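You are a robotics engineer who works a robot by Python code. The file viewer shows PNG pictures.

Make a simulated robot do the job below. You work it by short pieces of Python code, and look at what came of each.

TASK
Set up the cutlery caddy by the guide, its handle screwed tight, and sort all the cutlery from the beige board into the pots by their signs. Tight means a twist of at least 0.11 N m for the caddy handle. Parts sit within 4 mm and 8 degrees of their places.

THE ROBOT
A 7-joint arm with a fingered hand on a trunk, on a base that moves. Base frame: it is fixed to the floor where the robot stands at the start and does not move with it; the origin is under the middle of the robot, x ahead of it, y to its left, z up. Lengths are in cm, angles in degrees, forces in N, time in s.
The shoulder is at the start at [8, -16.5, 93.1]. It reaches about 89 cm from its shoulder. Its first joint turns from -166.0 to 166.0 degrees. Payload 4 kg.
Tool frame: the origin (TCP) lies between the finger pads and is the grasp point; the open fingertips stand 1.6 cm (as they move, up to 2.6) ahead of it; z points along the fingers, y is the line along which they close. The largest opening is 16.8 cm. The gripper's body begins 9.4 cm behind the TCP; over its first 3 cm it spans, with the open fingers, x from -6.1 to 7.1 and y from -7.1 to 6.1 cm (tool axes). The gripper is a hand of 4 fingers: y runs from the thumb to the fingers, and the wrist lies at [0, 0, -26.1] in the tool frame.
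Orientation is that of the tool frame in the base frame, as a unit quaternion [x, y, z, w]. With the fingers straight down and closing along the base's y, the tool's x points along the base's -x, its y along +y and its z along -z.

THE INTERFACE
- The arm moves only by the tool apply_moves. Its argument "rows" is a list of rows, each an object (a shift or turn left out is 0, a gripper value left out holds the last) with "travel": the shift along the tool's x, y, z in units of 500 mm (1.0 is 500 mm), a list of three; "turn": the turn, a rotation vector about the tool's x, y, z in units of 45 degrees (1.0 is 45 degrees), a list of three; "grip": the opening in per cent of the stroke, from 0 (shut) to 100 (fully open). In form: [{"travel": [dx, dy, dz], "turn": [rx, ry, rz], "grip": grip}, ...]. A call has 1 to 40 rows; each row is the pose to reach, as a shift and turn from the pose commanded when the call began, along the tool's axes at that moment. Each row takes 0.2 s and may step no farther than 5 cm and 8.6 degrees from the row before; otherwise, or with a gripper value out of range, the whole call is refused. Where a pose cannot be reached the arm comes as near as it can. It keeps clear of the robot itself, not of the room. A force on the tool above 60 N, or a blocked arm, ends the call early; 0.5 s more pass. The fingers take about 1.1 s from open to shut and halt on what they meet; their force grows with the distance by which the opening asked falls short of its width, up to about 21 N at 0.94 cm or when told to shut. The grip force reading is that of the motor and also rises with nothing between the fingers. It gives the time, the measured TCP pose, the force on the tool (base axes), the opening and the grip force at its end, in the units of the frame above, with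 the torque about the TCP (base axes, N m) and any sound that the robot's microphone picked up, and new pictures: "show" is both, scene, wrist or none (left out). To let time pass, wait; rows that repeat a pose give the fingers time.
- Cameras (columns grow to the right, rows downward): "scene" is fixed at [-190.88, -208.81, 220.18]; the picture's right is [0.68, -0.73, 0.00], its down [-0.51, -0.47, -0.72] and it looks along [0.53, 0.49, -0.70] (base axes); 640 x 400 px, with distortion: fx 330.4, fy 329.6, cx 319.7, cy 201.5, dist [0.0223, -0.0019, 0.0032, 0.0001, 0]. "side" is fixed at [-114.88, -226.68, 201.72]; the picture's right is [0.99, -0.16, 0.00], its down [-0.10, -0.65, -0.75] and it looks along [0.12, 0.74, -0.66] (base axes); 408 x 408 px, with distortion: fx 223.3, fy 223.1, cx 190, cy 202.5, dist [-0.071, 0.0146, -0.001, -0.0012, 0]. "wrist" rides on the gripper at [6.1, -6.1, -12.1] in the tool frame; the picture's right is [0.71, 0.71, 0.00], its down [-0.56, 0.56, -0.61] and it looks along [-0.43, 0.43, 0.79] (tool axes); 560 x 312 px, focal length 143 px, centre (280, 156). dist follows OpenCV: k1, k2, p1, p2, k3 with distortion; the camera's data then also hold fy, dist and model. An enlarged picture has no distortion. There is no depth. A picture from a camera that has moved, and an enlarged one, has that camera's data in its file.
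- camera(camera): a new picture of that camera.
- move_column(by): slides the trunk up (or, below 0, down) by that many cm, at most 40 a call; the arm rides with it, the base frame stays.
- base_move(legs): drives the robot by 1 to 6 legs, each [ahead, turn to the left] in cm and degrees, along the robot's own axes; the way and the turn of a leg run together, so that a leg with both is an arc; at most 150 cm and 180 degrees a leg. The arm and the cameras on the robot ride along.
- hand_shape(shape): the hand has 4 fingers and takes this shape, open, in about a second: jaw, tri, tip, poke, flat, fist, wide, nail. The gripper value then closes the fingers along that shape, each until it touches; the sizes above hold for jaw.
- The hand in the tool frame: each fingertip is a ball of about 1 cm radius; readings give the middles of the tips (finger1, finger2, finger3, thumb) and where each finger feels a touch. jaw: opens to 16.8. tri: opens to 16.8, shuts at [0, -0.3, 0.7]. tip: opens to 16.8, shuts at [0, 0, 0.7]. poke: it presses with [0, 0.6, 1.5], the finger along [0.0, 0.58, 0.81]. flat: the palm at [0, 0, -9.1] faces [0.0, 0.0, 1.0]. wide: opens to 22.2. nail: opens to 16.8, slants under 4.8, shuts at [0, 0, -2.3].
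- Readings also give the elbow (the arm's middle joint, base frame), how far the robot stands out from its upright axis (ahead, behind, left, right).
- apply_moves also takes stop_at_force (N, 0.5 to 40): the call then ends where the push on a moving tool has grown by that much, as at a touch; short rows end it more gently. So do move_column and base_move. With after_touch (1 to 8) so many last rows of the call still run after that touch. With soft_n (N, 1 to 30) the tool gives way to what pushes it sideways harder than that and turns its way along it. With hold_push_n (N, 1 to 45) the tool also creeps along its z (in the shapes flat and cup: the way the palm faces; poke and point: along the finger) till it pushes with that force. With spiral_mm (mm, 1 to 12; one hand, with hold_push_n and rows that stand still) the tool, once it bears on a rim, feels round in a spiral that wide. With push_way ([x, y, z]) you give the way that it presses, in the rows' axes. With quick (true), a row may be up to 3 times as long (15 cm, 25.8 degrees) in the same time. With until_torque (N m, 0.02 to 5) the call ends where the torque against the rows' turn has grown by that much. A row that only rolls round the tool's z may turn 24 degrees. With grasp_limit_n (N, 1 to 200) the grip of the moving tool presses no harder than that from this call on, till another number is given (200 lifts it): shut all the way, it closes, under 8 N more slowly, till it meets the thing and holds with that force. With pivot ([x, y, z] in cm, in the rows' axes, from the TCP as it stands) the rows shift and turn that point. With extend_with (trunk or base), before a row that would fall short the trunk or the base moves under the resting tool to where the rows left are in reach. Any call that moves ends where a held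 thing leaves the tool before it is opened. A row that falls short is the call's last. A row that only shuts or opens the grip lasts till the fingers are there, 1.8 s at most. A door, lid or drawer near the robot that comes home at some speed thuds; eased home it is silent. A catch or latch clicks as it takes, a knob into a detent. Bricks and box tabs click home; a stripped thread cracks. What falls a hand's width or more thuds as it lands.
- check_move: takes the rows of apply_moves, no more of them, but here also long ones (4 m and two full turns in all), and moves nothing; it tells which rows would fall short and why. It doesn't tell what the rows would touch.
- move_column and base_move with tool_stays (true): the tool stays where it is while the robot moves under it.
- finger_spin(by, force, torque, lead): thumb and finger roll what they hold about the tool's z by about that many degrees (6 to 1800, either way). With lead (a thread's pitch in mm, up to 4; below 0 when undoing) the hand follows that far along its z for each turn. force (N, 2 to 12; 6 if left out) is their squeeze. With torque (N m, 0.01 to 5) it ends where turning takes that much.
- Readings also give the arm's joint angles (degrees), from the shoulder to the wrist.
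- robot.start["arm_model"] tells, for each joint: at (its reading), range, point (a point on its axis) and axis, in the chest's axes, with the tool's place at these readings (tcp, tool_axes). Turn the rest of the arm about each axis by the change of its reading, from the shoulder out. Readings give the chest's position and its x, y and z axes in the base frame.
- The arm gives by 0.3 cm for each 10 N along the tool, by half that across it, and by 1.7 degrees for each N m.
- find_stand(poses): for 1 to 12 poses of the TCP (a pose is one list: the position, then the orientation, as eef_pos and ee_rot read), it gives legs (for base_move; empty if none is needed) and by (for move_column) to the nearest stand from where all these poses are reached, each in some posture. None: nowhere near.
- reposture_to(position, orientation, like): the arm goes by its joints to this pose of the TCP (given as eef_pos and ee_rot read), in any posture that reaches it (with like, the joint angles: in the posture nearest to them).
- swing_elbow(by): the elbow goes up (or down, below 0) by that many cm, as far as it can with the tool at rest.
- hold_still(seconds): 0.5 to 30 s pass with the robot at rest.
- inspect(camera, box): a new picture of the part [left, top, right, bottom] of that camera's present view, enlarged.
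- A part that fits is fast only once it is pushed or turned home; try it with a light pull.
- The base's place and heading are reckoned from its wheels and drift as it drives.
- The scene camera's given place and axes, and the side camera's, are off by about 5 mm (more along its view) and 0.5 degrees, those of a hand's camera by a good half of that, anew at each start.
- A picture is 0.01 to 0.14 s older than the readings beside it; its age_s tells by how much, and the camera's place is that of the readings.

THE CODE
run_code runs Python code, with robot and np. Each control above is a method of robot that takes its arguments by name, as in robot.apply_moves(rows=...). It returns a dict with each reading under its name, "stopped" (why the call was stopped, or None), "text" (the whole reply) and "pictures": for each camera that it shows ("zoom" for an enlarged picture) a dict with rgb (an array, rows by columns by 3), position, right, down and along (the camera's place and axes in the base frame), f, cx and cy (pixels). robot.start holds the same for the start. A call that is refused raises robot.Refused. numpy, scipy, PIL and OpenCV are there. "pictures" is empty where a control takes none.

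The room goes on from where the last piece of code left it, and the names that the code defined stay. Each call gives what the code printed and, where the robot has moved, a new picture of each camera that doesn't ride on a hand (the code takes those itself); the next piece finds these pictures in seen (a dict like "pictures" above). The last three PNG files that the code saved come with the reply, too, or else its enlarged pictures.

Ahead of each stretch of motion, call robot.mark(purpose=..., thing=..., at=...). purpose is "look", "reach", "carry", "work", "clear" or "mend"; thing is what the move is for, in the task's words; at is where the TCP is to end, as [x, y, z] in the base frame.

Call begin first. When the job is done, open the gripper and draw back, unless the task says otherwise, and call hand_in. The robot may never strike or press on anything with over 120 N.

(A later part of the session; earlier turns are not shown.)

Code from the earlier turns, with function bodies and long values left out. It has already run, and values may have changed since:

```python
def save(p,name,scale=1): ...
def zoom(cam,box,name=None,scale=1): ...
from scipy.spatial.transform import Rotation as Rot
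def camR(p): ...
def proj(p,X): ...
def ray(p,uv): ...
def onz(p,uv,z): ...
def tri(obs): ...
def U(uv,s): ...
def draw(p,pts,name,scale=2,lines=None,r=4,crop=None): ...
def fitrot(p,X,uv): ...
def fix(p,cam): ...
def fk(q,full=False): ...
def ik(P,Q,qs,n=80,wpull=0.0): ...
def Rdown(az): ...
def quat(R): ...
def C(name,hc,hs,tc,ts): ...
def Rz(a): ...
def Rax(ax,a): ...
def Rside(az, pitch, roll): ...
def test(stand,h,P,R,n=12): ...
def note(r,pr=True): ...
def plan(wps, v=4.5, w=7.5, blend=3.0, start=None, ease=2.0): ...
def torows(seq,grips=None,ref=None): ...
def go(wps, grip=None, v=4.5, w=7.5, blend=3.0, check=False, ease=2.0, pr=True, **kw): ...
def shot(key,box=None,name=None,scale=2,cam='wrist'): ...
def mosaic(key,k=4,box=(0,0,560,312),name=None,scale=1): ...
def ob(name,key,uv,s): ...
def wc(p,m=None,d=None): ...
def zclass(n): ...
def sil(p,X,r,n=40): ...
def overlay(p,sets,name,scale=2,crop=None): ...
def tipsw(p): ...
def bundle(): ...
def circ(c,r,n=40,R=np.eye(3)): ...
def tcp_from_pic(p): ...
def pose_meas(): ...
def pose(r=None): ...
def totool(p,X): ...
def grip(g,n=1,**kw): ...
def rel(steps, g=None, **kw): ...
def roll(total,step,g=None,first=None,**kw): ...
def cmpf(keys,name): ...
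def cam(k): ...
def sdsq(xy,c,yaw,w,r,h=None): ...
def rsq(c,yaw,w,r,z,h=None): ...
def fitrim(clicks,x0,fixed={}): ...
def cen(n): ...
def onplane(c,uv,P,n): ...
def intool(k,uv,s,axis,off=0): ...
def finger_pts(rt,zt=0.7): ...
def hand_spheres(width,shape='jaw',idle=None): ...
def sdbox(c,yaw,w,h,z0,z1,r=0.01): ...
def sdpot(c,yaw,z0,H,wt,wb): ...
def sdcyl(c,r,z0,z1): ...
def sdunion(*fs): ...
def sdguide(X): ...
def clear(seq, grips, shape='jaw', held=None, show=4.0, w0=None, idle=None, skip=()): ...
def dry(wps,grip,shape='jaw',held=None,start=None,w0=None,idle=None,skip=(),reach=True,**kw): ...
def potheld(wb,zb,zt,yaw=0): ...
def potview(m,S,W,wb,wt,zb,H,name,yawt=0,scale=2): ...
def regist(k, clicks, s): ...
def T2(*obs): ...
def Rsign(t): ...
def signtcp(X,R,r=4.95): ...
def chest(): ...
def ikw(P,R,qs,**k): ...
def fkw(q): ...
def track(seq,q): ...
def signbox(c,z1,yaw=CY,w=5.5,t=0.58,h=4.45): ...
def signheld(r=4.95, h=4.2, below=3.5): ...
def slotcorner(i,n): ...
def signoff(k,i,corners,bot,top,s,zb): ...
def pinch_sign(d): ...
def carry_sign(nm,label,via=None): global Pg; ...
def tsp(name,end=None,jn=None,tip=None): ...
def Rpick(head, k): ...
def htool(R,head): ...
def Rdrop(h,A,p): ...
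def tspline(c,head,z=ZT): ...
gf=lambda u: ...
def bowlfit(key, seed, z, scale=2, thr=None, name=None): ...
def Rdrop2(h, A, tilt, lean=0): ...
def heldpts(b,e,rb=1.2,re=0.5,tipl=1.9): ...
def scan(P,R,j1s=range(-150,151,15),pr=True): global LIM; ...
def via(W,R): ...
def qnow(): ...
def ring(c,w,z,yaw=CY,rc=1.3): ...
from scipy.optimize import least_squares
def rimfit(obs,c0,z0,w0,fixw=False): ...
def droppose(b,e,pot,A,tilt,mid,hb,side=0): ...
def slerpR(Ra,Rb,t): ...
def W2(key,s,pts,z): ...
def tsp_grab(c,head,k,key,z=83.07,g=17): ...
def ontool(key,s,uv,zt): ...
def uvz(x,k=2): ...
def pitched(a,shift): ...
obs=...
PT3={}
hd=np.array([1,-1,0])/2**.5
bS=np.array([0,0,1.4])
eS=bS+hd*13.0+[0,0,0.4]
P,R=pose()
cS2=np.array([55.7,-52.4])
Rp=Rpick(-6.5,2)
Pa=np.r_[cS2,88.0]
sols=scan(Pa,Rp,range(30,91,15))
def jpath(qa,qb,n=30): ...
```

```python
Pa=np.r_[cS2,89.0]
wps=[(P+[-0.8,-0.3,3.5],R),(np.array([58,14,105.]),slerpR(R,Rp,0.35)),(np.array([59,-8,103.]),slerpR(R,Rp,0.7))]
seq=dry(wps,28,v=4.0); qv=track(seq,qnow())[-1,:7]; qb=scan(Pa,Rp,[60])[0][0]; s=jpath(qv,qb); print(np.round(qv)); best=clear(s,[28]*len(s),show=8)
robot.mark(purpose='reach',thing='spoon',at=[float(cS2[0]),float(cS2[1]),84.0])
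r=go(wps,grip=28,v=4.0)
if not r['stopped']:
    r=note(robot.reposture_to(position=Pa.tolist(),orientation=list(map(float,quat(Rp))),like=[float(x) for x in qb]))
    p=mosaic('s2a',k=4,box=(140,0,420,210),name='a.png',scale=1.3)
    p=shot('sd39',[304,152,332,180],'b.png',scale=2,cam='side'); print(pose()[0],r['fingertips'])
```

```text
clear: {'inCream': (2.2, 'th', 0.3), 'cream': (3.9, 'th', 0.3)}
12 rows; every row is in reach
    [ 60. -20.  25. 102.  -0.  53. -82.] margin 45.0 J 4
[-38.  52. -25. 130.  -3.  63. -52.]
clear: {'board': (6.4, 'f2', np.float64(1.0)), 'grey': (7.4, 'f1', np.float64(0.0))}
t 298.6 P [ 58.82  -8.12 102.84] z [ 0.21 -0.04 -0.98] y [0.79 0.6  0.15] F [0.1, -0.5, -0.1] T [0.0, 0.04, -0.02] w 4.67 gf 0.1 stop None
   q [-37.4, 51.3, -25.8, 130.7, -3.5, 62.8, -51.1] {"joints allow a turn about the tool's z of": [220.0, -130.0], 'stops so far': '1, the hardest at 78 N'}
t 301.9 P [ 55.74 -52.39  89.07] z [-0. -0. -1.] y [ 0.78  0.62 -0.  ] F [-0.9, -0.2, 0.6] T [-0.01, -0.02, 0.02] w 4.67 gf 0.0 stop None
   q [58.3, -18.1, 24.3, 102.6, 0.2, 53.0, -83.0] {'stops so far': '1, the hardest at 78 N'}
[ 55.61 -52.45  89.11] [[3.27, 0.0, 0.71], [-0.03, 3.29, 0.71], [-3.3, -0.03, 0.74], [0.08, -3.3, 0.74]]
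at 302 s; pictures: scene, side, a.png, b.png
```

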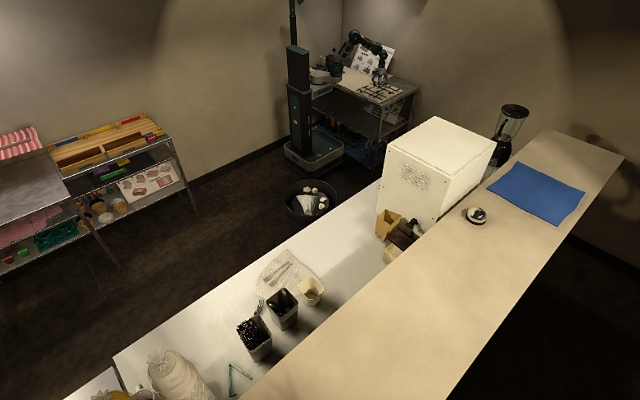

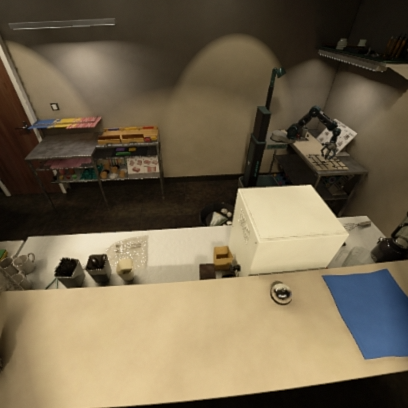

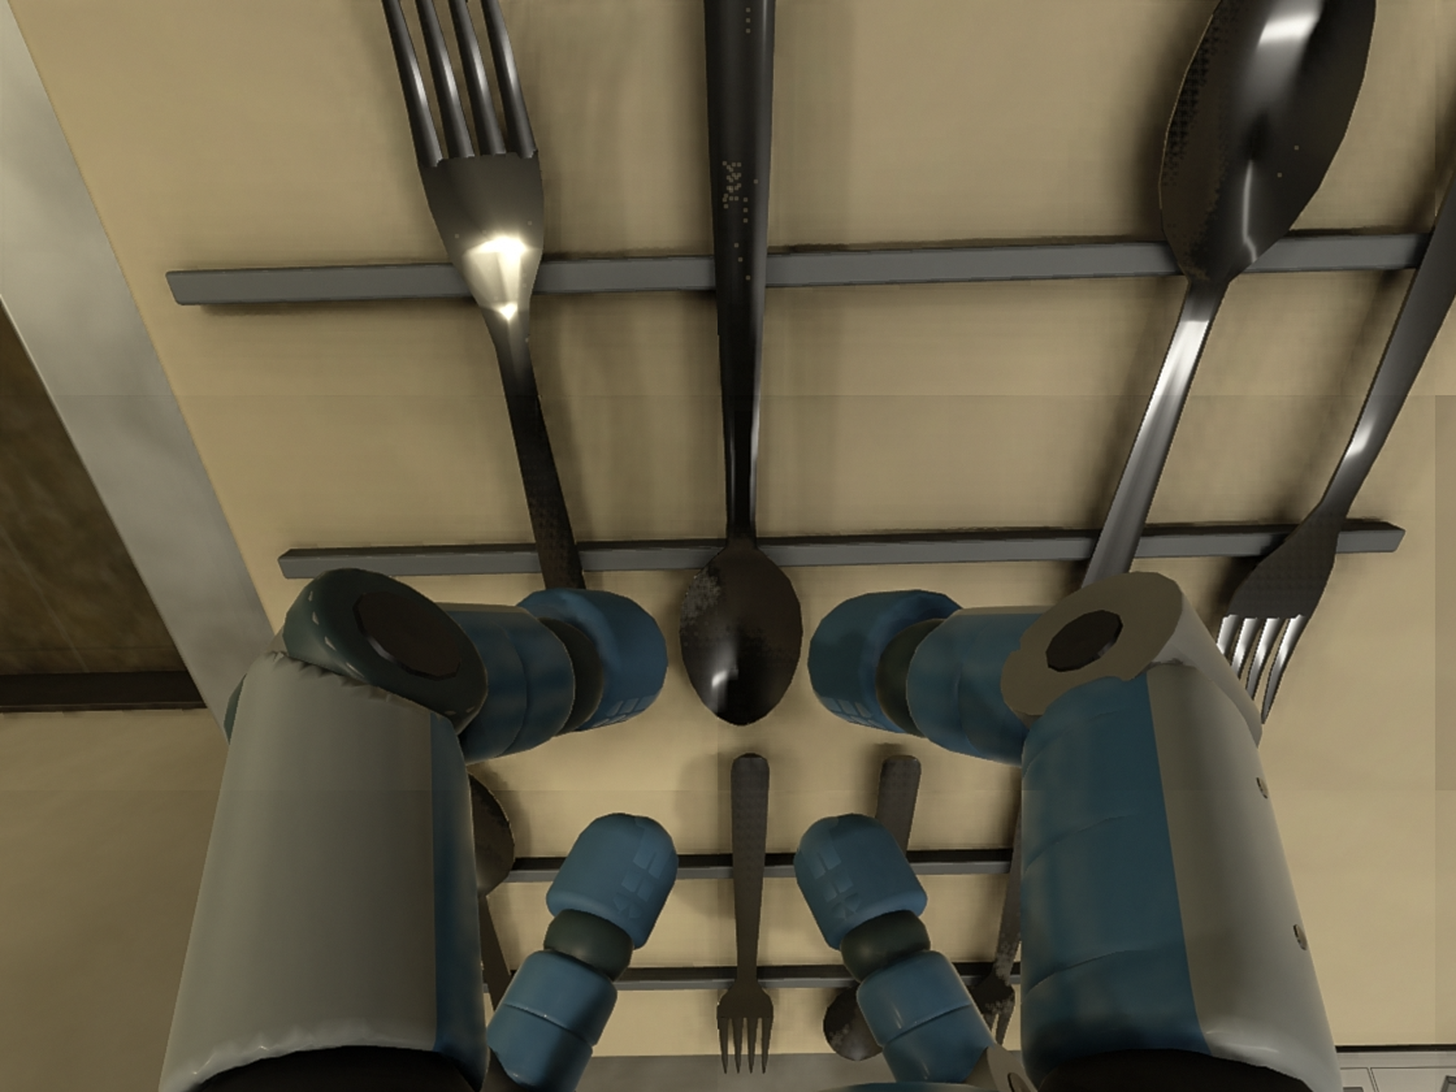

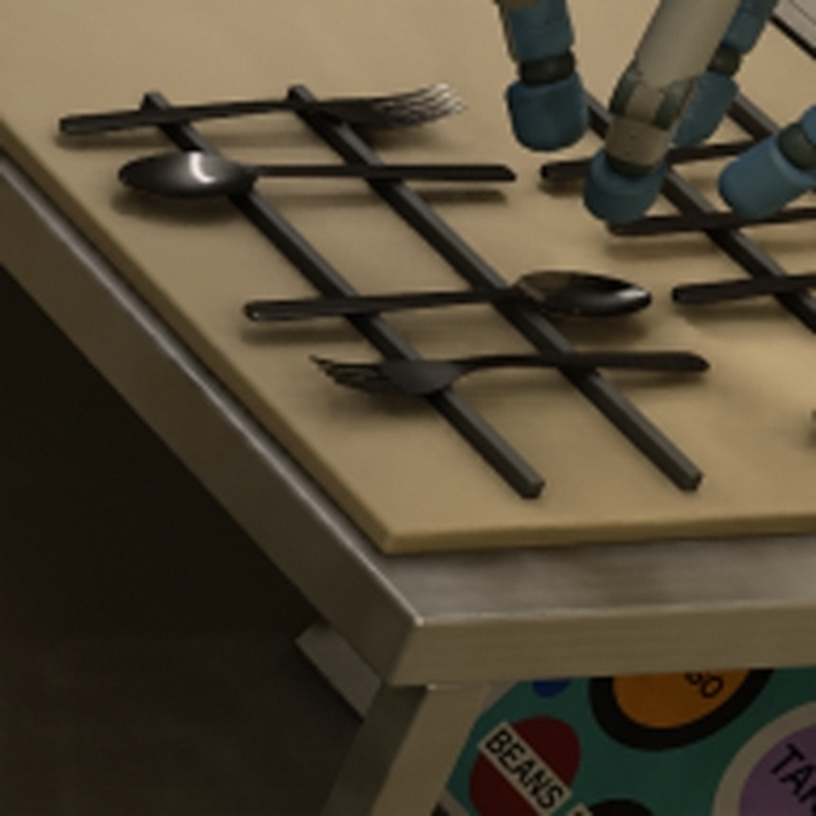

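```python
obs={'s2 tip':[('s2a',(742,725),1.3),('m4',(482,468),1)],
's2 tip+':[('s2a',(742,725),1.3),('m4',(482,468),1),('sd39',(652,297),2)],
's2 neck':[('s2a',(741,541),1.3),('m4',(256,333),1)],
's2 neck+':[('s2a',(741,541),1.3),('m4',(256,333),1),('sd39',(513,292),2)],
'f4 end':[('s2a',(750,757),1.3),('m4',(540,493),1)],
's3 end':[('s2a',(902,759),1.3),('m4',(589,402),1)],
'D1':[('s2a',(283,568),1.3),('m4',(233,569),1)],
'D1+':[('s2a',(283,568),1.3),('m4',(233,569),1),('sd39',(692,476),2)],
'D0':[('s2a',(1401,541),1.3),('t1g',(378,603),1)],
'C1':[('s2a',(171,288),1.3),('sd39',(532,484),2)],
's1 neck':[('s2a',(1207,285),1.3),('t1g',(131,555),1)],
's1 neck+':[('s2a',(1207,285),1.3),('sd39',(255,172),2)],
'f4 tips':[('s2a',(746,1072),1.3),('Qw',(374,304),1)],
'f2 rootR':[('s2a',(420,163),1.3),('sd39',(392,388),2)],
'f1 rootR':[('s2a',(1226,617),1.3),('t1g',(327,645),1)]}
for k,o in obs.items():
    X,e=T2(*o); print(k,X,e)
for z in(81.9,82.1,82.3):
    w=W2('s2a',1.3,[(742,725),(741,541),(680,625),(802,625),(740,2)],z); print(z,(w[0]+w[1])/2,np.linalg.norm(w[0]-w[1]),np.linalg.norm(w[2]-w[3]),np.degrees(np.arctan2(*(w[0]-w[4])[1::-1])))
print('rail D top edges',W2('s2a',1.3,[(680,551),(680,569),(800,548),(800,567)],81.6))
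print('f2',W2('s2a',1.3,[(420,163),(538,152),(513,335),(562,585)],81.85))
```

```text
s2 tip [ 58.24 -52.55  81.83] [0.02 0.02]
s2 tip+ [ 58.34 -52.67  81.74] [0.14 0.13 0.23]
s2 neck [ 52.83 -52.1   82.02] [0.08 0.08]
s2 neck+ [ 52.89 -52.11  82.1 ] [0.15 0.03 0.14]
f4 end [ 59.67 -52.47  81.52] [0.09 0.09]
s3 end [ 60.04 -47.76  81.75] [0.04 0.04]
D1 [ 52.35 -64.16  81.57] [0.04 0.04]
D1+ [ 52.36 -64.19  81.56] [0.05 0.03 0.03]
D0 [ 54.95 -34.79  81.2 ] [0.07 0.07]
C1 [ 46.31 -63.69  81.57] [0.02 0.02]
s1 neck [ 48.75 -41.79  81.96] [0.18 0.18]
s1 neck+ [ 48.62 -42.05  82.14] [0.12 0.12]
f4 tips [ 75.23 -54.04  82.43] [0.08 0.08]
f2 rootR [ 44.84 -57.44  81.97] [0.14 0.14]
f1 rootR [ 56.62 -39.06  82.  ] [0.42 0.42]
81.9 [ 55.49 -52.29  81.9 ] 5.395452254263205 3.3153626996850787 -5.3255552447284735
82.1 [ 55.4  -52.29  82.1 ] 5.338960918485712 3.28065026805451 -5.325555244728466
82.3 [ 55.31 -52.28  82.3 ] 5.282469582708218 3.245937836423943 -5.325555244728493
rail D top edges [[ 52.99 -53.65  81.6 ]
 [ 53.45 -53.72  81.6 ]
 [ 53.24 -50.55  81.6 ]
 [ 53.74 -50.58  81.6 ]]
f2 [[ 44.94 -57.57  81.85]
 [ 45.02 -55.24  81.85]
 [ 47.89 -56.56  81.85]
 [ 53.46 -56.85  81.85]]
at 302 s; pictures: none, as the robot has not moved
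```

```python
def Rpick2(head,k,nose=0):
    return Rot.from_rotvec(Rz(head)[:,1]*np.radians(nose)).as_matrix()@Rpick(head,k)
def sp_grab(c,head,k,key,z=83.55,g=28,nose=2.5,F=8,thing='spoon'):
    Rp=Rpick2(head,k,nose); tg=np.r_[c[:2],z]+Rz(head)[:,0]*np.sin(np.radians(nose))*1.5
    robot.mark(purpose='reach',thing=thing,at=tg.tolist())
    P,R=pose()
    if P[2]>z+2.2: r=go([(tg+[0,0,2.4],Rp),(tg+[0,0,1.0],Rp)],grip=g,v=2.0,blend=0.6,pr=False)
    r=go([(tg,Rp)],grip=g,v=0.3,ease=0.5,stop_at_force=2.5)
    P,R=pose(); print(P,r['fingertips'],r.get('touch'))
    return r
r=sp_grab((55.53,-52.3),-5.3,2,'s2b')
p=mosaic('s2b',k=4,box=(200,60,360,190),name='a.png',scale=1.8)
p=shot('sd40',[312,156,330,174],'b.png',scale=2,cam='side')
```

```text
t 304.3 P [ 55.66 -52.17  83.62] z [-0.04  0.   -1.  ] y [ 0.77  0.64 -0.03] F [0.2, 1.2, 0.6] T [0.03, 0.02, -0.02] w 4.67 gf 0.1 stop None
   q [57.3, -18.3, 31.9, 103.0, 2.1, 47.0, -84.3] {'touch': [[3.33, 0.54, 1.82], None, None, None], "joints allow a turn about the tool's z of": [270.0, -90.0], 'stops so far': '1, the hardest at 78 N'}
[ 55.68 -52.22  83.61] [[3.27, 0.0, 0.71], [-0.03, 3.29, 0.71], [-3.3, -0.03, 0.74], [0.08, -3.3, 0.74]] [[3.33, 0.54, 1.82], None, None, None]
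at 304 s; pictures: scene, side, a.png, b.png
```

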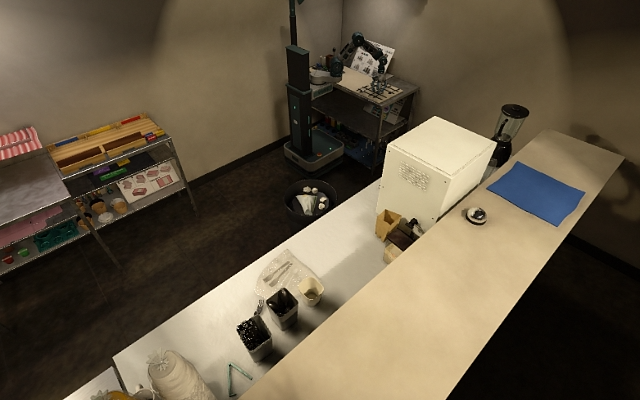

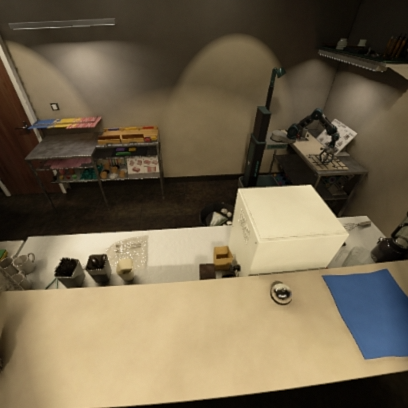

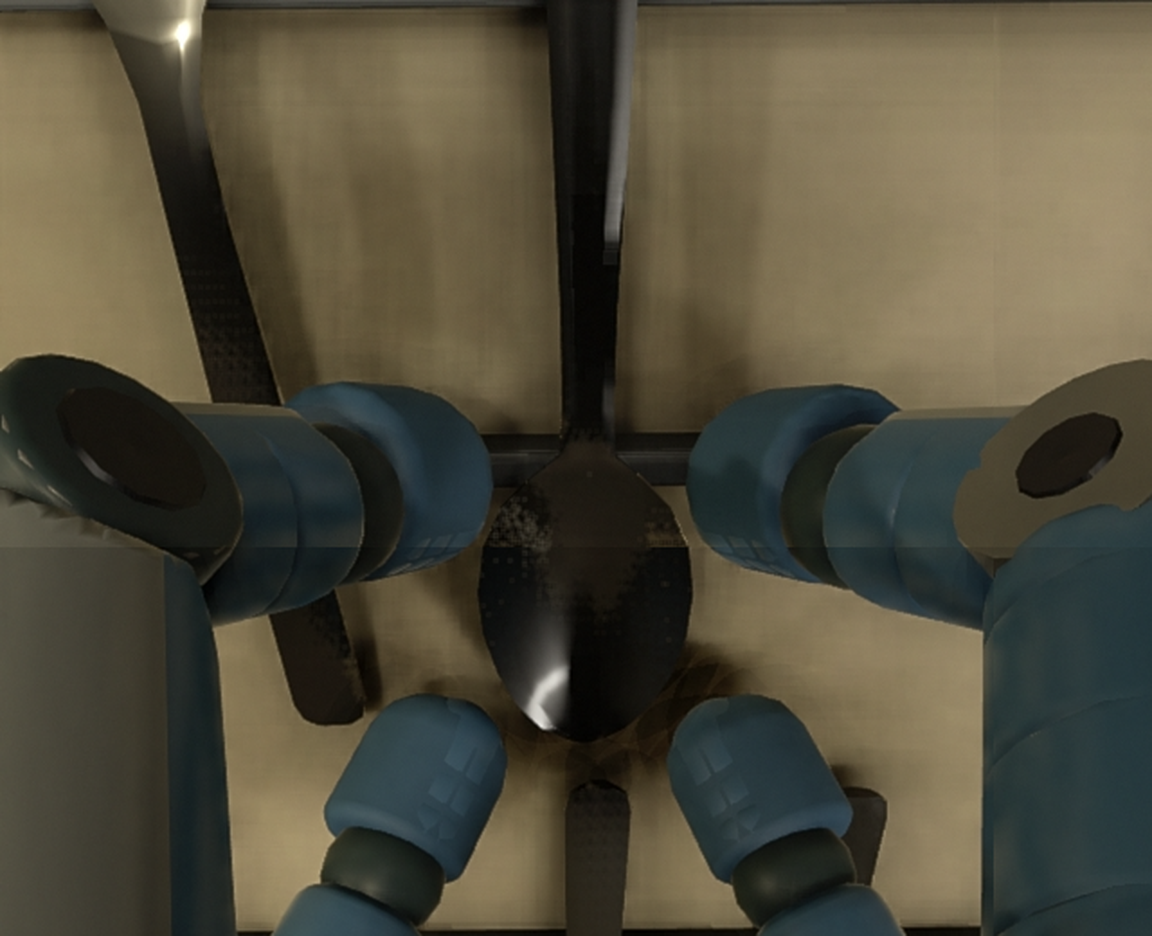

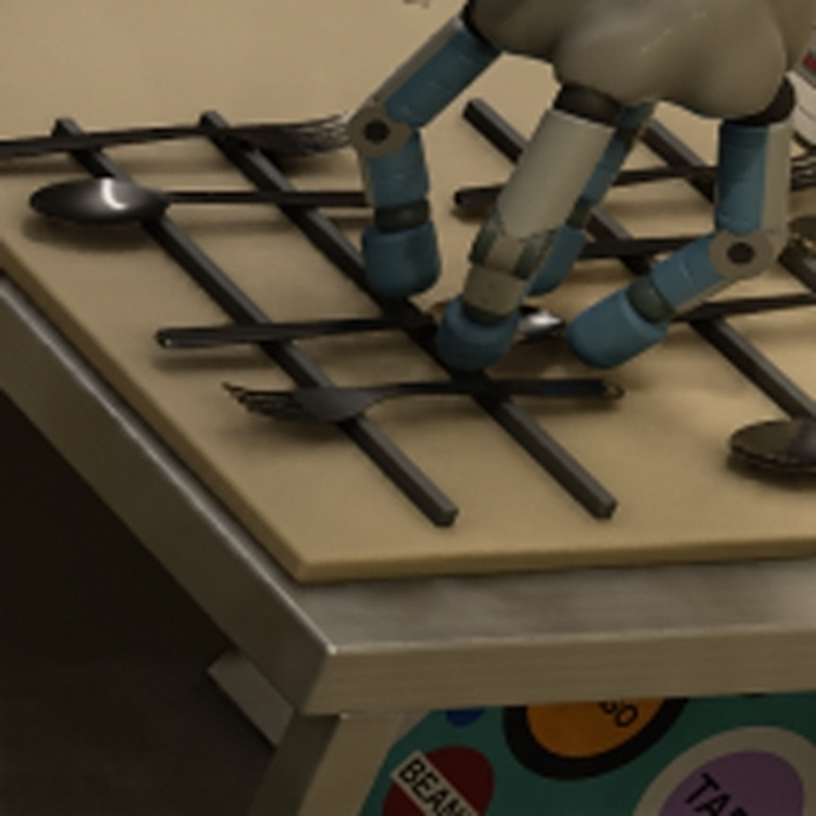

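```python
r=rel([(0,0,-0.02),(0,0,-0.08),(0,0,-0.12),(0,0,-0.12),(0,0,-0.12)],g=0,grasp_limit_n=8)
print(pose()[0],r['fingertips'],r.get('touch'))
p=mosaic('s2c',k=3,box=(190,0,370,200),name='a.png',scale=1.6)
p=shot('sd41',[312,156,330,174],'b.png',scale=2,cam='side')
```

```text
t 305.9 P [ 55.67 -52.14  83.75] z [-0.04  0.01 -1.  ] y [ 0.77  0.64 -0.03] F [0.0, 0.5, 2.1] T [0.03, 0.06, -0.03] w 2.04 gf 7.8 stop None
   q [57.3, -18.2, 31.9, 102.9, 2.3, 47.3, -84.3] {'mean force': [-0.89, 0.95, 4.92], 'touch': [[1.77, -0.31, 1.52], [-0.23, 2.01, 1.74], None, [0.1, -1.89, 1.6]], "joints allow a turn about the tool's z of": [270.0, -90.0], 'stops so far': '1, the hardest at 78 N'}
[ 55.56 -52.23  83.72] [[1.72, 0.06, 0.57], [0.01, 1.98, 0.69], [-1.43, -0.03, 0.38], [0.04, -1.74, 0.6]] [[1.77, -0.31, 1.52], [-0.23, 2.01, 1.74], None, [0.1, -1.89, 1.6]]
at 306 s; pictures: scene, side, a.png, b.png
```

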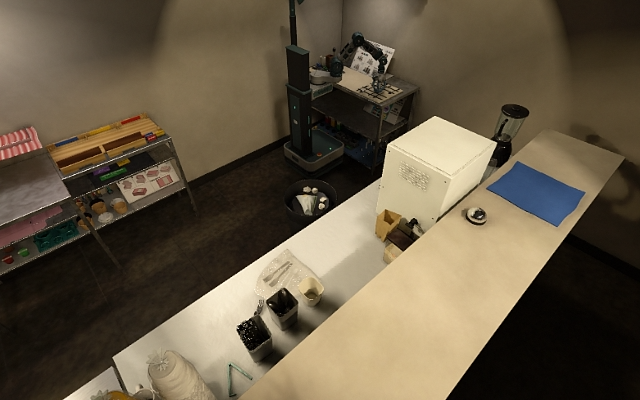

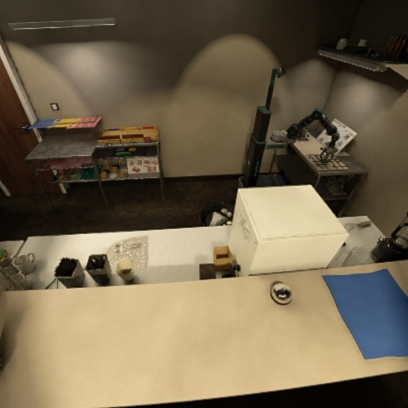

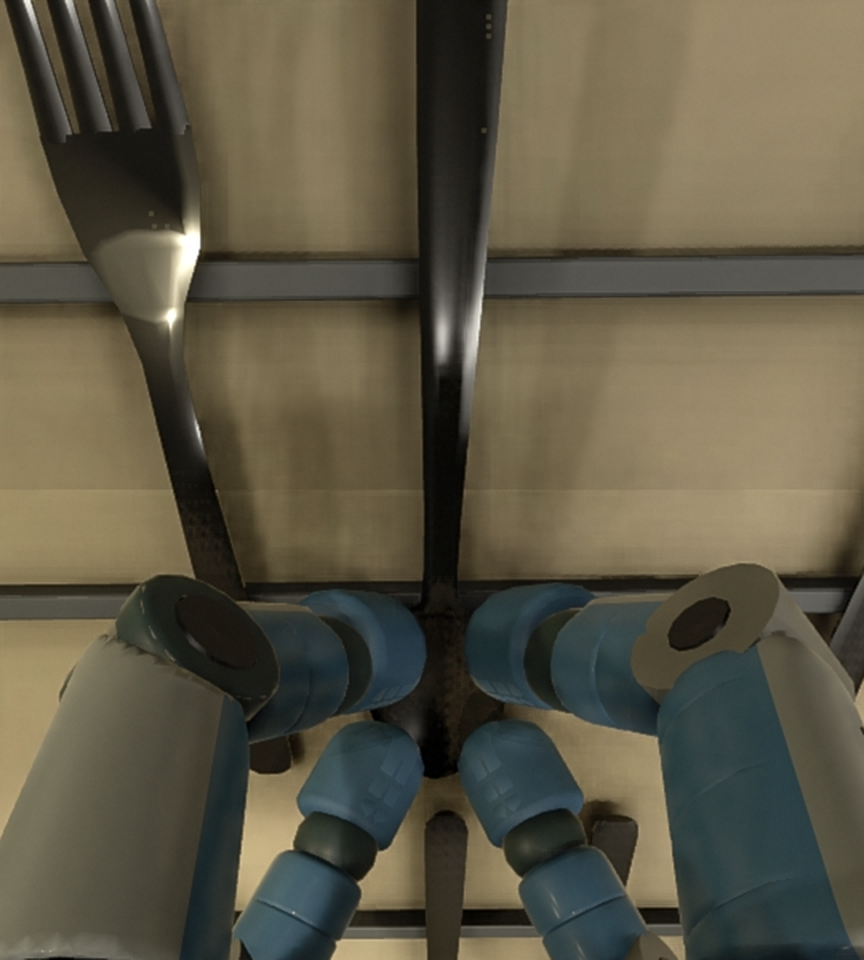

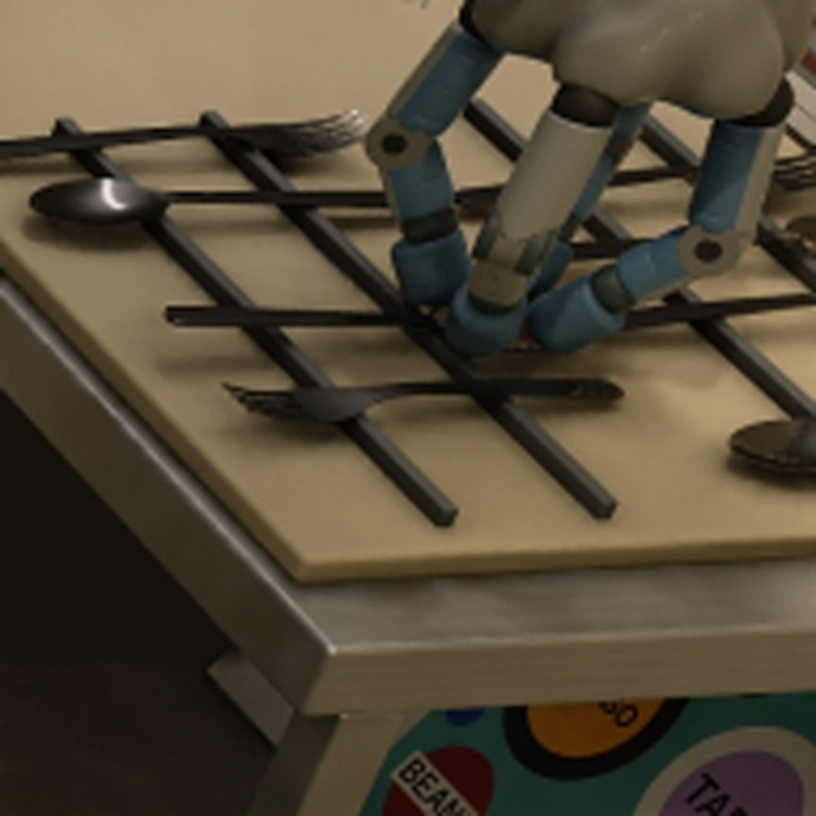

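```python
P,R=pose()
robot.mark(purpose='carry',thing='spoon',at=[float(P[0]),float(P[1]),float(P[2]+4)])
r=rel([(0,0,0.25),(0,0,0.6),(0,0,1.1),(0,0,1.8),(0,0,2.6),(0,0,3.3)])
print(r['fingertips'],r.get('touch'))
p=mosaic('s2d',k=3,box=(190,0,370,200),name='a.png',scale=1.6)
p=shot('sd42',[312,152,330,170],'b.png',scale=2,cam='side')
p=shot('sc42',[356,80,386,104],'c.png',scale=1.5,cam='scene')
```

```text
t 307.5 P [ 55.68 -52.13  86.94] z [-0.04  0.   -1.  ] y [ 0.77  0.64 -0.03] F [-0.5, -0.1, 0.2] T [-0.02, -0.01, 0.0] w 2.03 gf 7.6 stop None
   q [57.1, -18.0, 27.9, 102.0, 2.4, 52.1, -84.6] {'touch': [[1.69, -0.34, 1.41], [-0.33, 1.89, 1.65], None, [0.02, -1.95, 1.62]], "joints allow a turn about the tool's z of": [270.0, -90.0], 'stops so far': '1, the hardest at 78 N'}
[[1.72, 0.06, 0.57], [-0.04, 1.73, 0.63], [-0.77, 0.03, 0.1], [-0.02, -1.87, 0.58]] [[1.69, -0.34, 1.41], [-0.33, 1.89, 1.65], None, [0.02, -1.95, 1.62]]
at 307 s; pictures: scene, side, a.png, b.png, c.png
```

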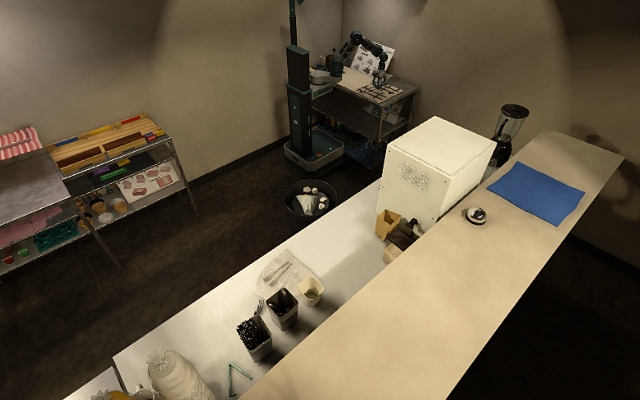

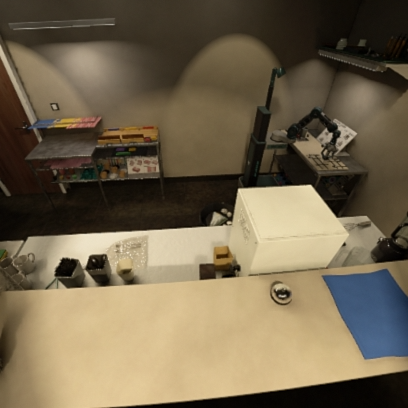

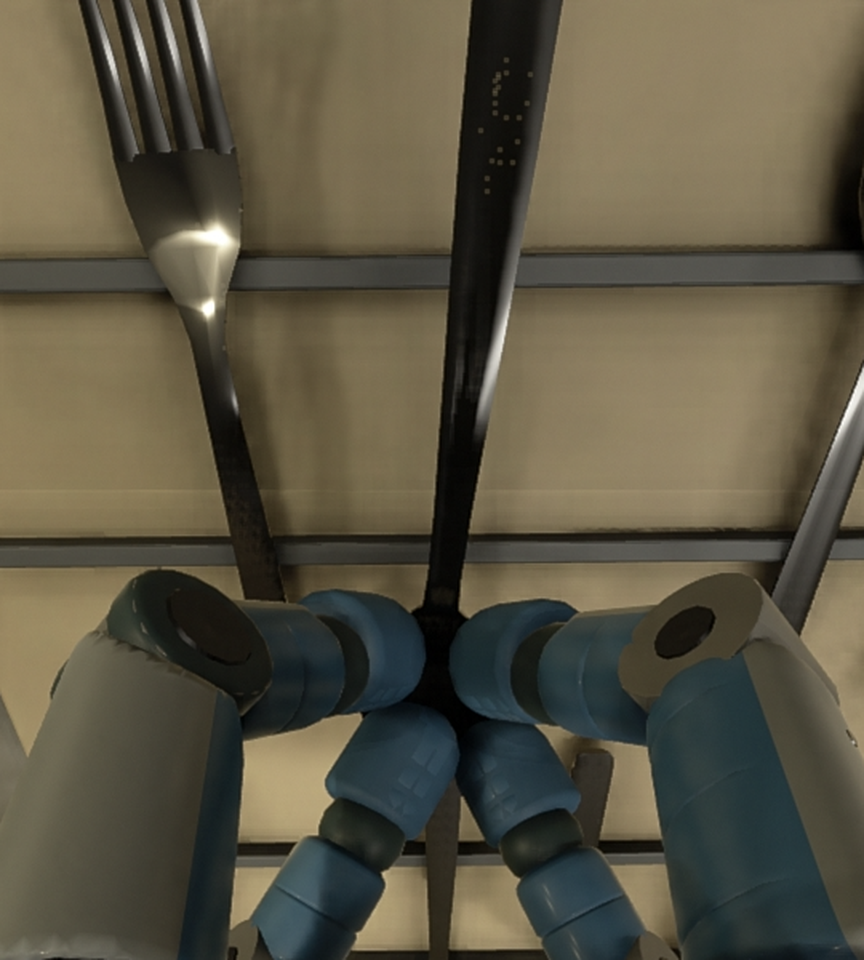

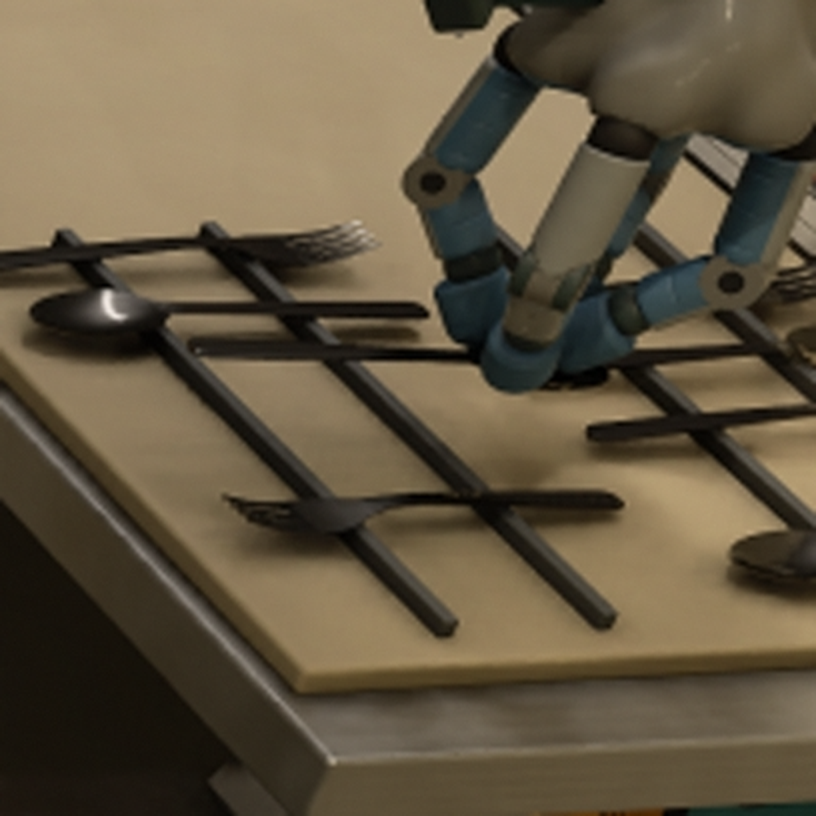

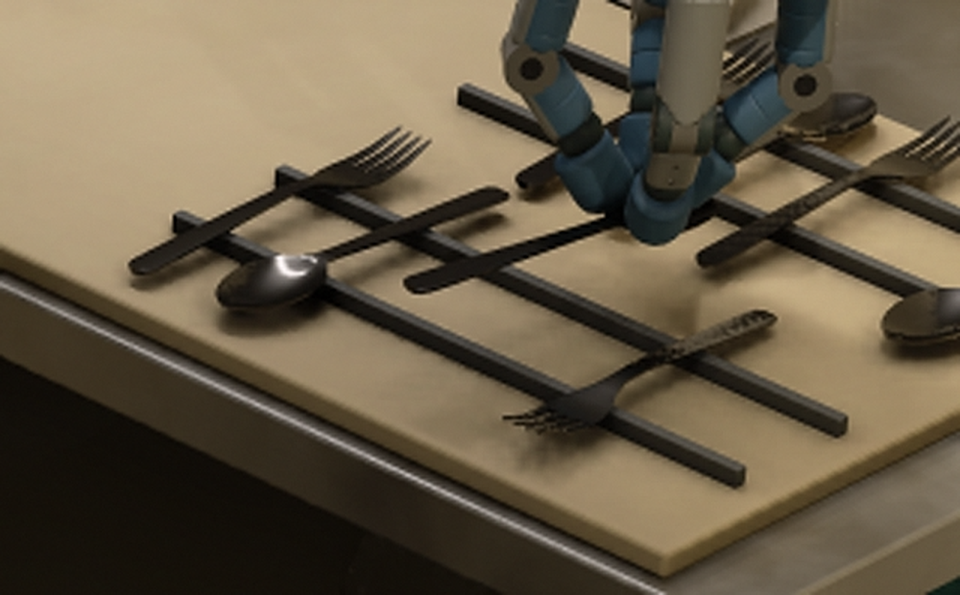

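```python
r=note(robot.hold_still(seconds=1.5)); print(r['fingertips'],r.get('touch'))
p=mosaic('s2e',k=3,box=(190,0,370,200),name='a.png',scale=1.6)
p=shot('sd43',[312,152,330,170],'b.png',scale=2,cam='side')
p=shot('sc43',[356,80,386,104],'c.png',scale=1.5,cam='scene')
```

```text
t 309.0 P [ 55.68 -52.14  86.91] z [-0.04  0.   -1.  ] y [ 0.77  0.64 -0.03] F [-1.1, 0.1, -0.1] T [-0.02, 0.02, 0.02] w 2.03 gf 8.5 stop None
   q [57.1, -18.0, 27.9, 101.9, 2.4, 52.2, -84.6] {'mean force': [-0.16, -0.08, -0.21], 'touch': [[1.71, -0.27, 1.44], [-0.32, 1.95, 1.6], None, [0.09, -2.05, 1.65]], 'stops so far': '1, the hardest at 78 N'}
[[1.72, 0.06, 0.57], [-0.04, 1.73, 0.63], [-0.77, 0.03, 0.1], [-0.02, -1.87, 0.58]] [[1.71, -0.27, 1.44], [-0.32, 1.95, 1.6], None, [0.09, -2.05, 1.65]]
at 309 s; pictures: scene, side, a.png, b.png, c.png
```

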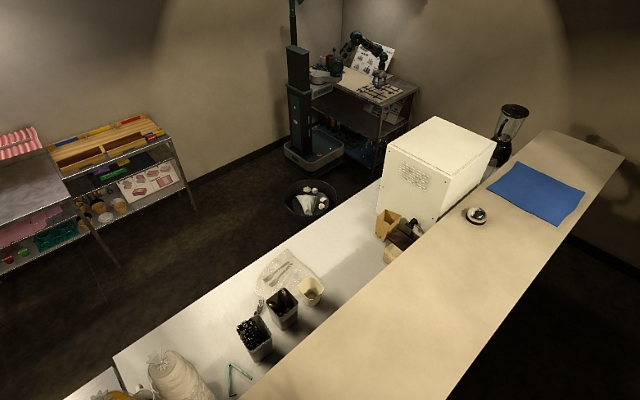

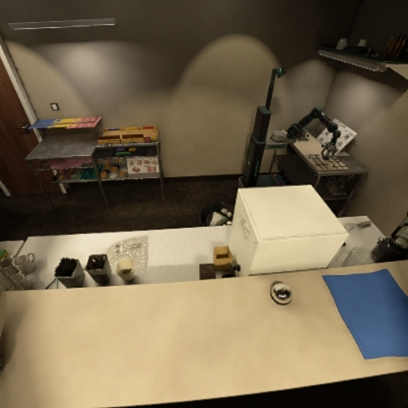

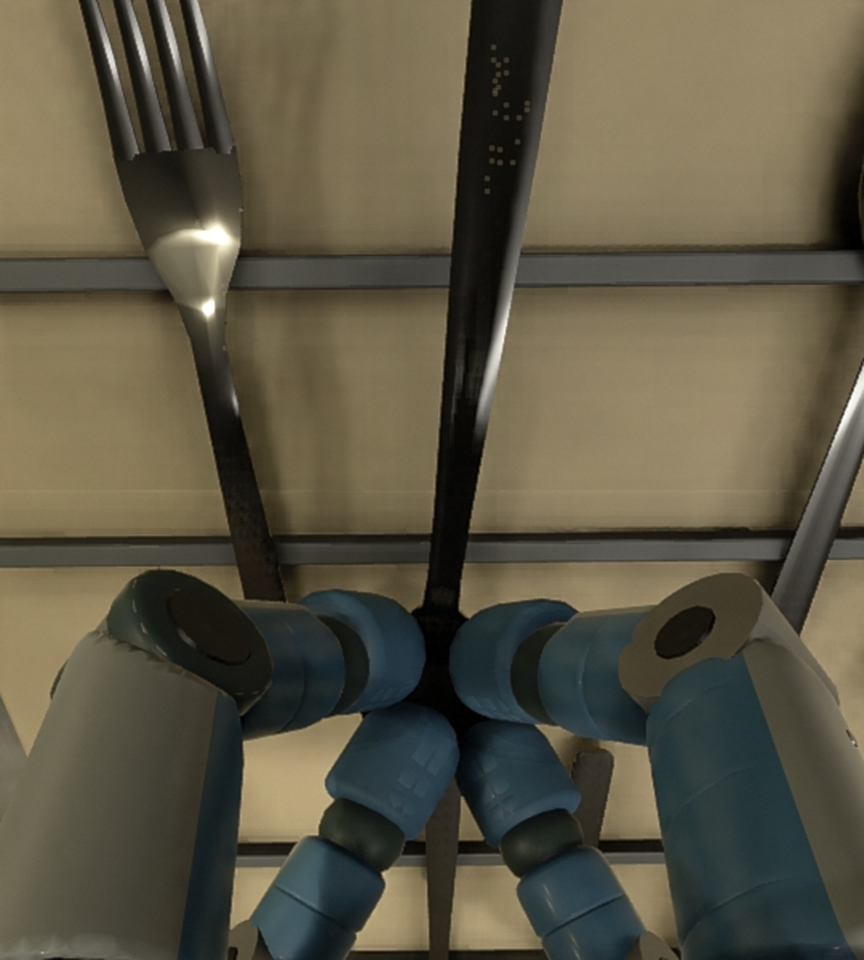

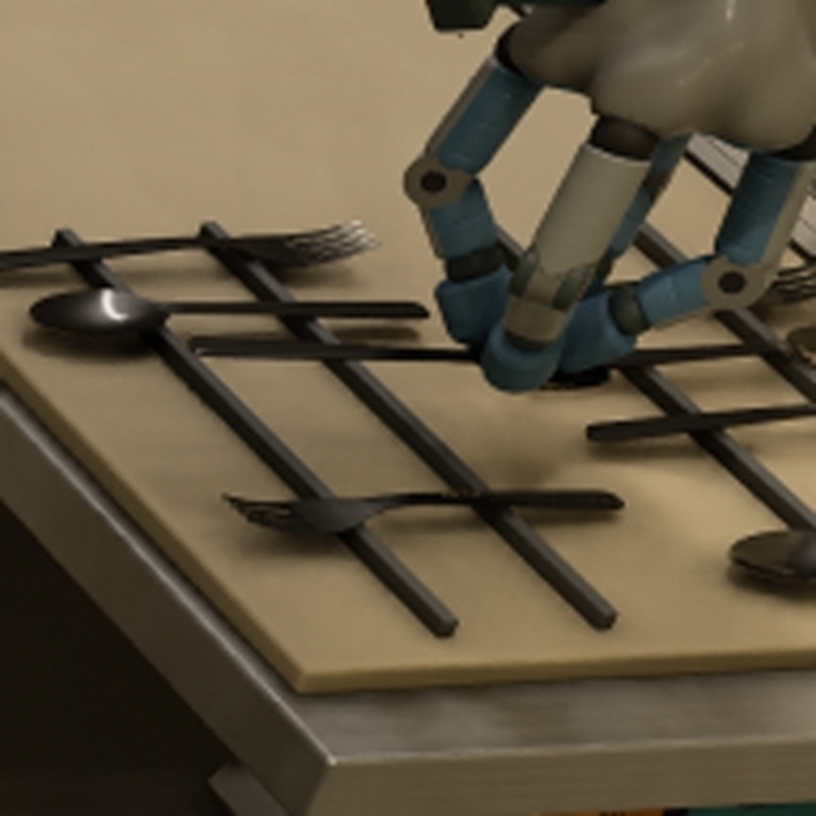

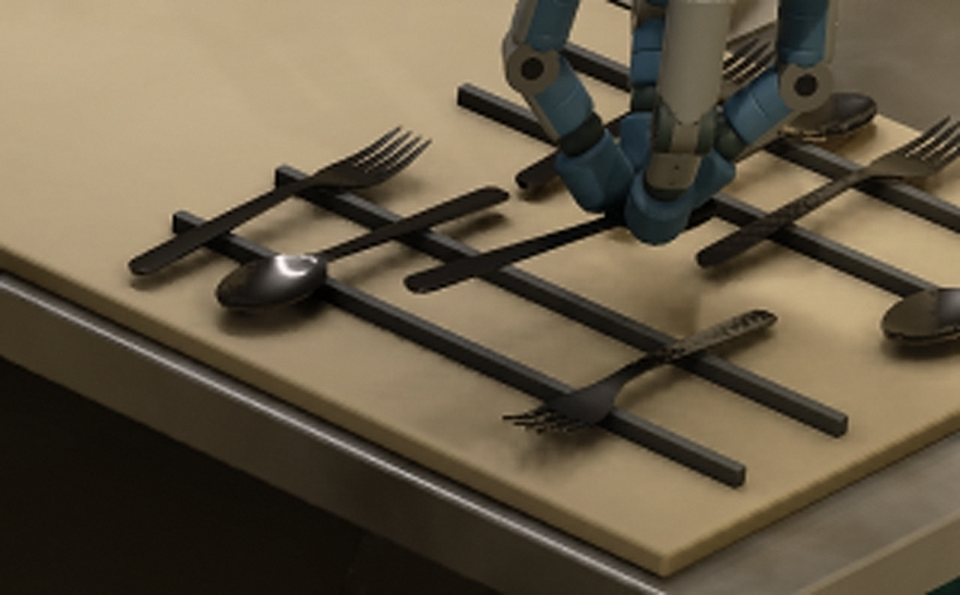

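```python
def fit_end(fixed,wkey,ws,wpts,b,L):
    # end point from the fixed cameras, kept in the plane that the wrist camera sees the shaft in, and L from b (tool)
    P,R=pose(); rays=[ray(cam(k),U(uv,s)) for k,uv,s in fixed]
    (o,d1),(_,d2)=[ray(cam(wkey),U(uv,ws)) for uv in wpts]; n=np.cross(d1,d2); n/=np.linalg.norm(n)
    def res(X):
        out=[]
        for o_,d_ in rays: d_=d_/np.linalg.norm(d_); out+=list((X-o_)-d_*((X-o_)@d_))
        return out+[3*(X-o)@n,1.0*(np.linalg.norm(X-P-R@b)-L)]
    s=least_squares(res,P+R@(b+hd*L)); return R.T@(s.x-P),np.round(np.abs(s.fun).max(),2)
b=np.array([0.1,-0.1,1.5]); e,err=fit_end([('sd43',(191,347),2),('sc43',(405,286),1.5)],'s2e',1.6,[(517,2),(443,600)],b,13.0); print(e,uvz(e),err,np.linalg.norm(e-b))
Hs=heldpts(b,e,rb=1.65,re=0.6,tipl=2.7); P,R=pose()
for A in(45,55):
    Pd,Rd=droppose(b,e,2,A,14,0.0,5.2,side=0.4); print(A,Pd,Rd[:,2]); clear([(Pd,Rd,0)],[30],w0=2.4,show=3.5)
    wps=[(np.array([56,-46,95.]),slerpR(R,Rd,0.06)),(np.array([60,-22,107.]),slerpR(R,Rd,0.4)),(np.array([61.5,2,113.5]),slerpR(R,Rd,0.82)),(Pd+[-0.3,-0.8,12.5],slerpR(R,Rd,0.97)),(Pd+[0,0,9.5],Rd)]
    seq=dry(wps,10,held=Hs,v=3.8); print(np.round(track(seq+plan([(Pd,Rd)],start=seq[-1][:2]),qnow())[::-3][::-1]))
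```

```text
[ 9.74 -8.27  1.84] [12.74  1.04  1.84] 0.36 12.644479773761109
45 [ 62.19  13.32 101.24] [ 0.68  0.68 -0.27]
clear: {'grey': (1.4, 'th', 0), 'handle': (1.5, 'th', 0), 'brown': (1.6, 'f1', 0)}
clear: {'brown': (2.5, 'held', 5.0)}
22 rows; every row is in reach
[[  57.  -19.   15.  108.   -3.   58.  -80.    0.]
 [  56.  -21.   -4.  119.  -19.   58.  -69.    0.]
 [  54.  -25.  -18.  126.  -35.   55.  -55.    0.]
 [  49.  -30.  -30.  132.  -42.   47.  -46.    0.]
 [  38.  -34.  -44.  142.  -38.   34.  -45.    0.]
 [  31.  -75.  -44.  147.    1.   14.  -44.    0.]
 [  32.  -98.  -22.  147.   17.  -17.  -39.    0.]
 [  40. -104.   -8.  147.   17.  -31.  -37.    0.]
 [  44. -109.    9.  147.   23.  -47.  -28.    0.]]
55 [ 62.12  13.28 101.24] [ 0.55  0.79 -0.27]
clear: {'handle': (1.2, 'th', 0), 'grey': (1.4, 'th', 0), 'brown': (1.7, 'f1', 0)}
clear: {'brown': (2.5, 'held', 5.0)}
22 rows; every row is in reach
[[ 57. -19.  15. 108.  -3.  58. -81.   0.]
 [ 56. -21.  -2. 118. -22.  59. -69.   0.]
 [ 54. -23. -15. 124. -40.  56. -56.   0.]
 [ 51. -28. -25. 129. -50.  47. -48.   0.]
 [ 44. -33. -35. 138. -49.  32. -50.   0.]
 [ 29. -35. -40. 147. -43.  15. -56.   0.]
 [ 32. -70. -22. 147. -21. -17. -61.   0.]
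 [ 39. -78.  -8. 147. -23. -30. -67.   0.]
 [ 44. -81.  10. 147. -31. -45. -80.   0.]]
at 309 s; pictures: scene, side
```

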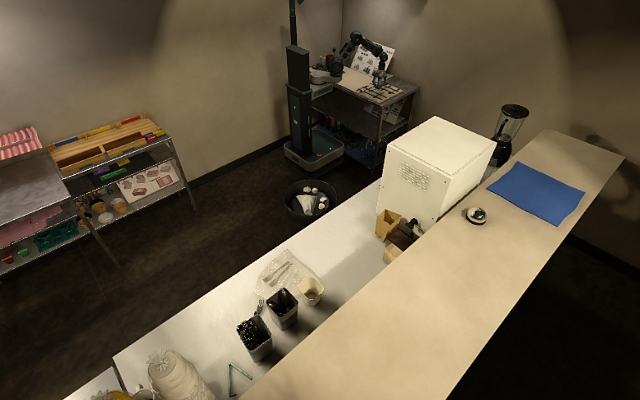

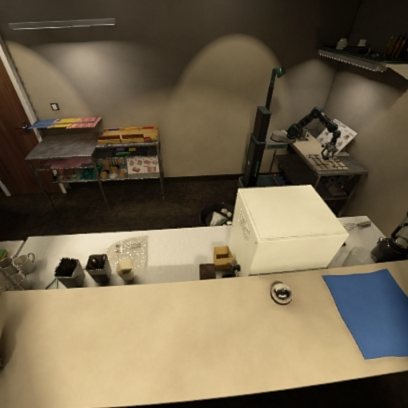

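```python
A=55; Pd,Rd=droppose(b,e,2,A,14,0.0,5.2,side=0.6)
for j1 in(75,85,95):
  for dz,back in((12,1),(14,3)):
    PE=Pd+[0,0,dz]-Rz(A)[:,0]*back; so=scan(PE,Rd,[j1],pr=False)
    if not so: print(j1,'none'); continue
    qb=so[0][0]; s=jpath(qnow(),qb,40); print(j1,dz,np.round(qb),end=' '); clear(s,[10]*len(s),held=Hs,show=7)
    print('    ',[np.round(x[0]).astype(int).tolist() for x in s[::6]], np.round(track(plan([(Pd+[0,0,9],Rd),(Pd,Rd)],start=(PE,Rd)),qb)[-1]))
s=jpath(qnow(),qb,40); print([np.round(x[0]+x[1]@e,1).tolist() for x in s[:12:2]])
```

```text
75 12 [  75. -111.    3.  121.  -23.  -16.  -63.] clear: {'grey': (1.5, 'held', np.float64(0.9)), 'board': (2.8, 'held', np.float64(0.0)), 'brown': (3.6, 'held', np.float64(0.9)), 'handle': (3.7, 'held', np.float64(0.9))}
     [[56, -52, 87], [64, -47, 88], [71, -39, 91], [75, -28, 95], [76, -16, 99], [73, -3, 105], [66, 8, 110]] [  73. -109.   21.  127.  -28.  -38.  -75.    0.]
75 14 [  75. -109.   -3.  124.  -24.  -12.  -62.] clear: {'grey': (2.5, 'held', np.float64(0.9)), 'board': (2.8, 'held', np.float64(0.0)), 'handle': (6.1, 'held', np.float64(0.9)), 'brown': (6.1, 'held', np.float64(0.9))}
     [[56, -52, 87], [64, -47, 89], [71, -39, 92], [75, -28, 96], [75, -16, 101], [72, -4, 106], [65, 6, 112]] [  71. -107.   20.  129.  -28.  -39.  -74.    0.]
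85 12 [  85. -119.    8.  115.  -25.  -14.  -64.] clear: {'grey': (1.4, 'held', np.float64(0.9)), 'board': (2.8, 'held', np.float64(0.0)), 'brown': (3.7, 'held', np.float64(0.9)), 'handle': (3.8, 'held', np.float64(0.9))}
     [[56, -52, 87], [64, -47, 88], [71, -40, 91], [75, -29, 95], [76, -17, 99], [73, -4, 104], [66, 8, 110]] [  84. -117.   25.  120.  -30.  -35.  -75.    0.]
85 14 [  85. -117.    2.  117.  -27.  -11.  -63.] clear: {'grey': (2.4, 'held', np.float64(0.9)), 'board': (2.8, 'held', np.float64(0.0)), 'brown': (6.1, 'held', np.float64(1.0)), 'handle': (6.2, 'held', np.float64(0.9))}
     [[56, -52, 87], [64, -47, 89], [70, -40, 92], [74, -29, 96], [75, -17, 101], [72, -5, 106], [65, 6, 112]] [  81. -116.   25.  122.  -30.  -35.  -75.    0.]
95 12 [  95. -125.   13.  109.  -28.  -12.  -65.] clear: {'grey': (1.3, 'held', np.float64(0.9)), 'board': (2.8, 'held', np.float64(0.0)), 'brown': (3.8, 'held', np.float64(1.0)), 'handle': (4.0, 'held', np.float64(0.9))}
     [[56, -52, 87], [64, -48, 88], [70, -40, 91], [75, -30, 94], [76, -18, 99], [73, -5, 104], [66, 7, 110]] [  94. -125.   29.  114.  -32.  -31.  -76.    0.]
95 14 [  95. -123.    7.  111.  -30.  -10.  -64.] clear: {'grey': (2.4, 'held', np.float64(0.9)), 'board': (2.8, 'held', np.float64(0.0)), 'brown': (6.2, 'held', np.float64(1.0)), 'handle': (6.4, 'held', np.float64(1.0))}
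     [[56, -52, 87], [63, -48, 89], [70, -40, 92], [74, -30, 95], [75, -18, 100], [72, -6, 106], [65, 6, 112]] [  92. -123.   29.  115.  -32.  -32.  -76.    0.]
[[43.0, -49.8, 85.5], [45.6, -49.6, 85.2], [48.3, -49.1, 85.0], [51.0, -48.2, 84.9], [53.7, -46.9, 84.9], [56.3, -45.2, 85.1]]
at 309 s; pictures: none, as the robot has not moved
```

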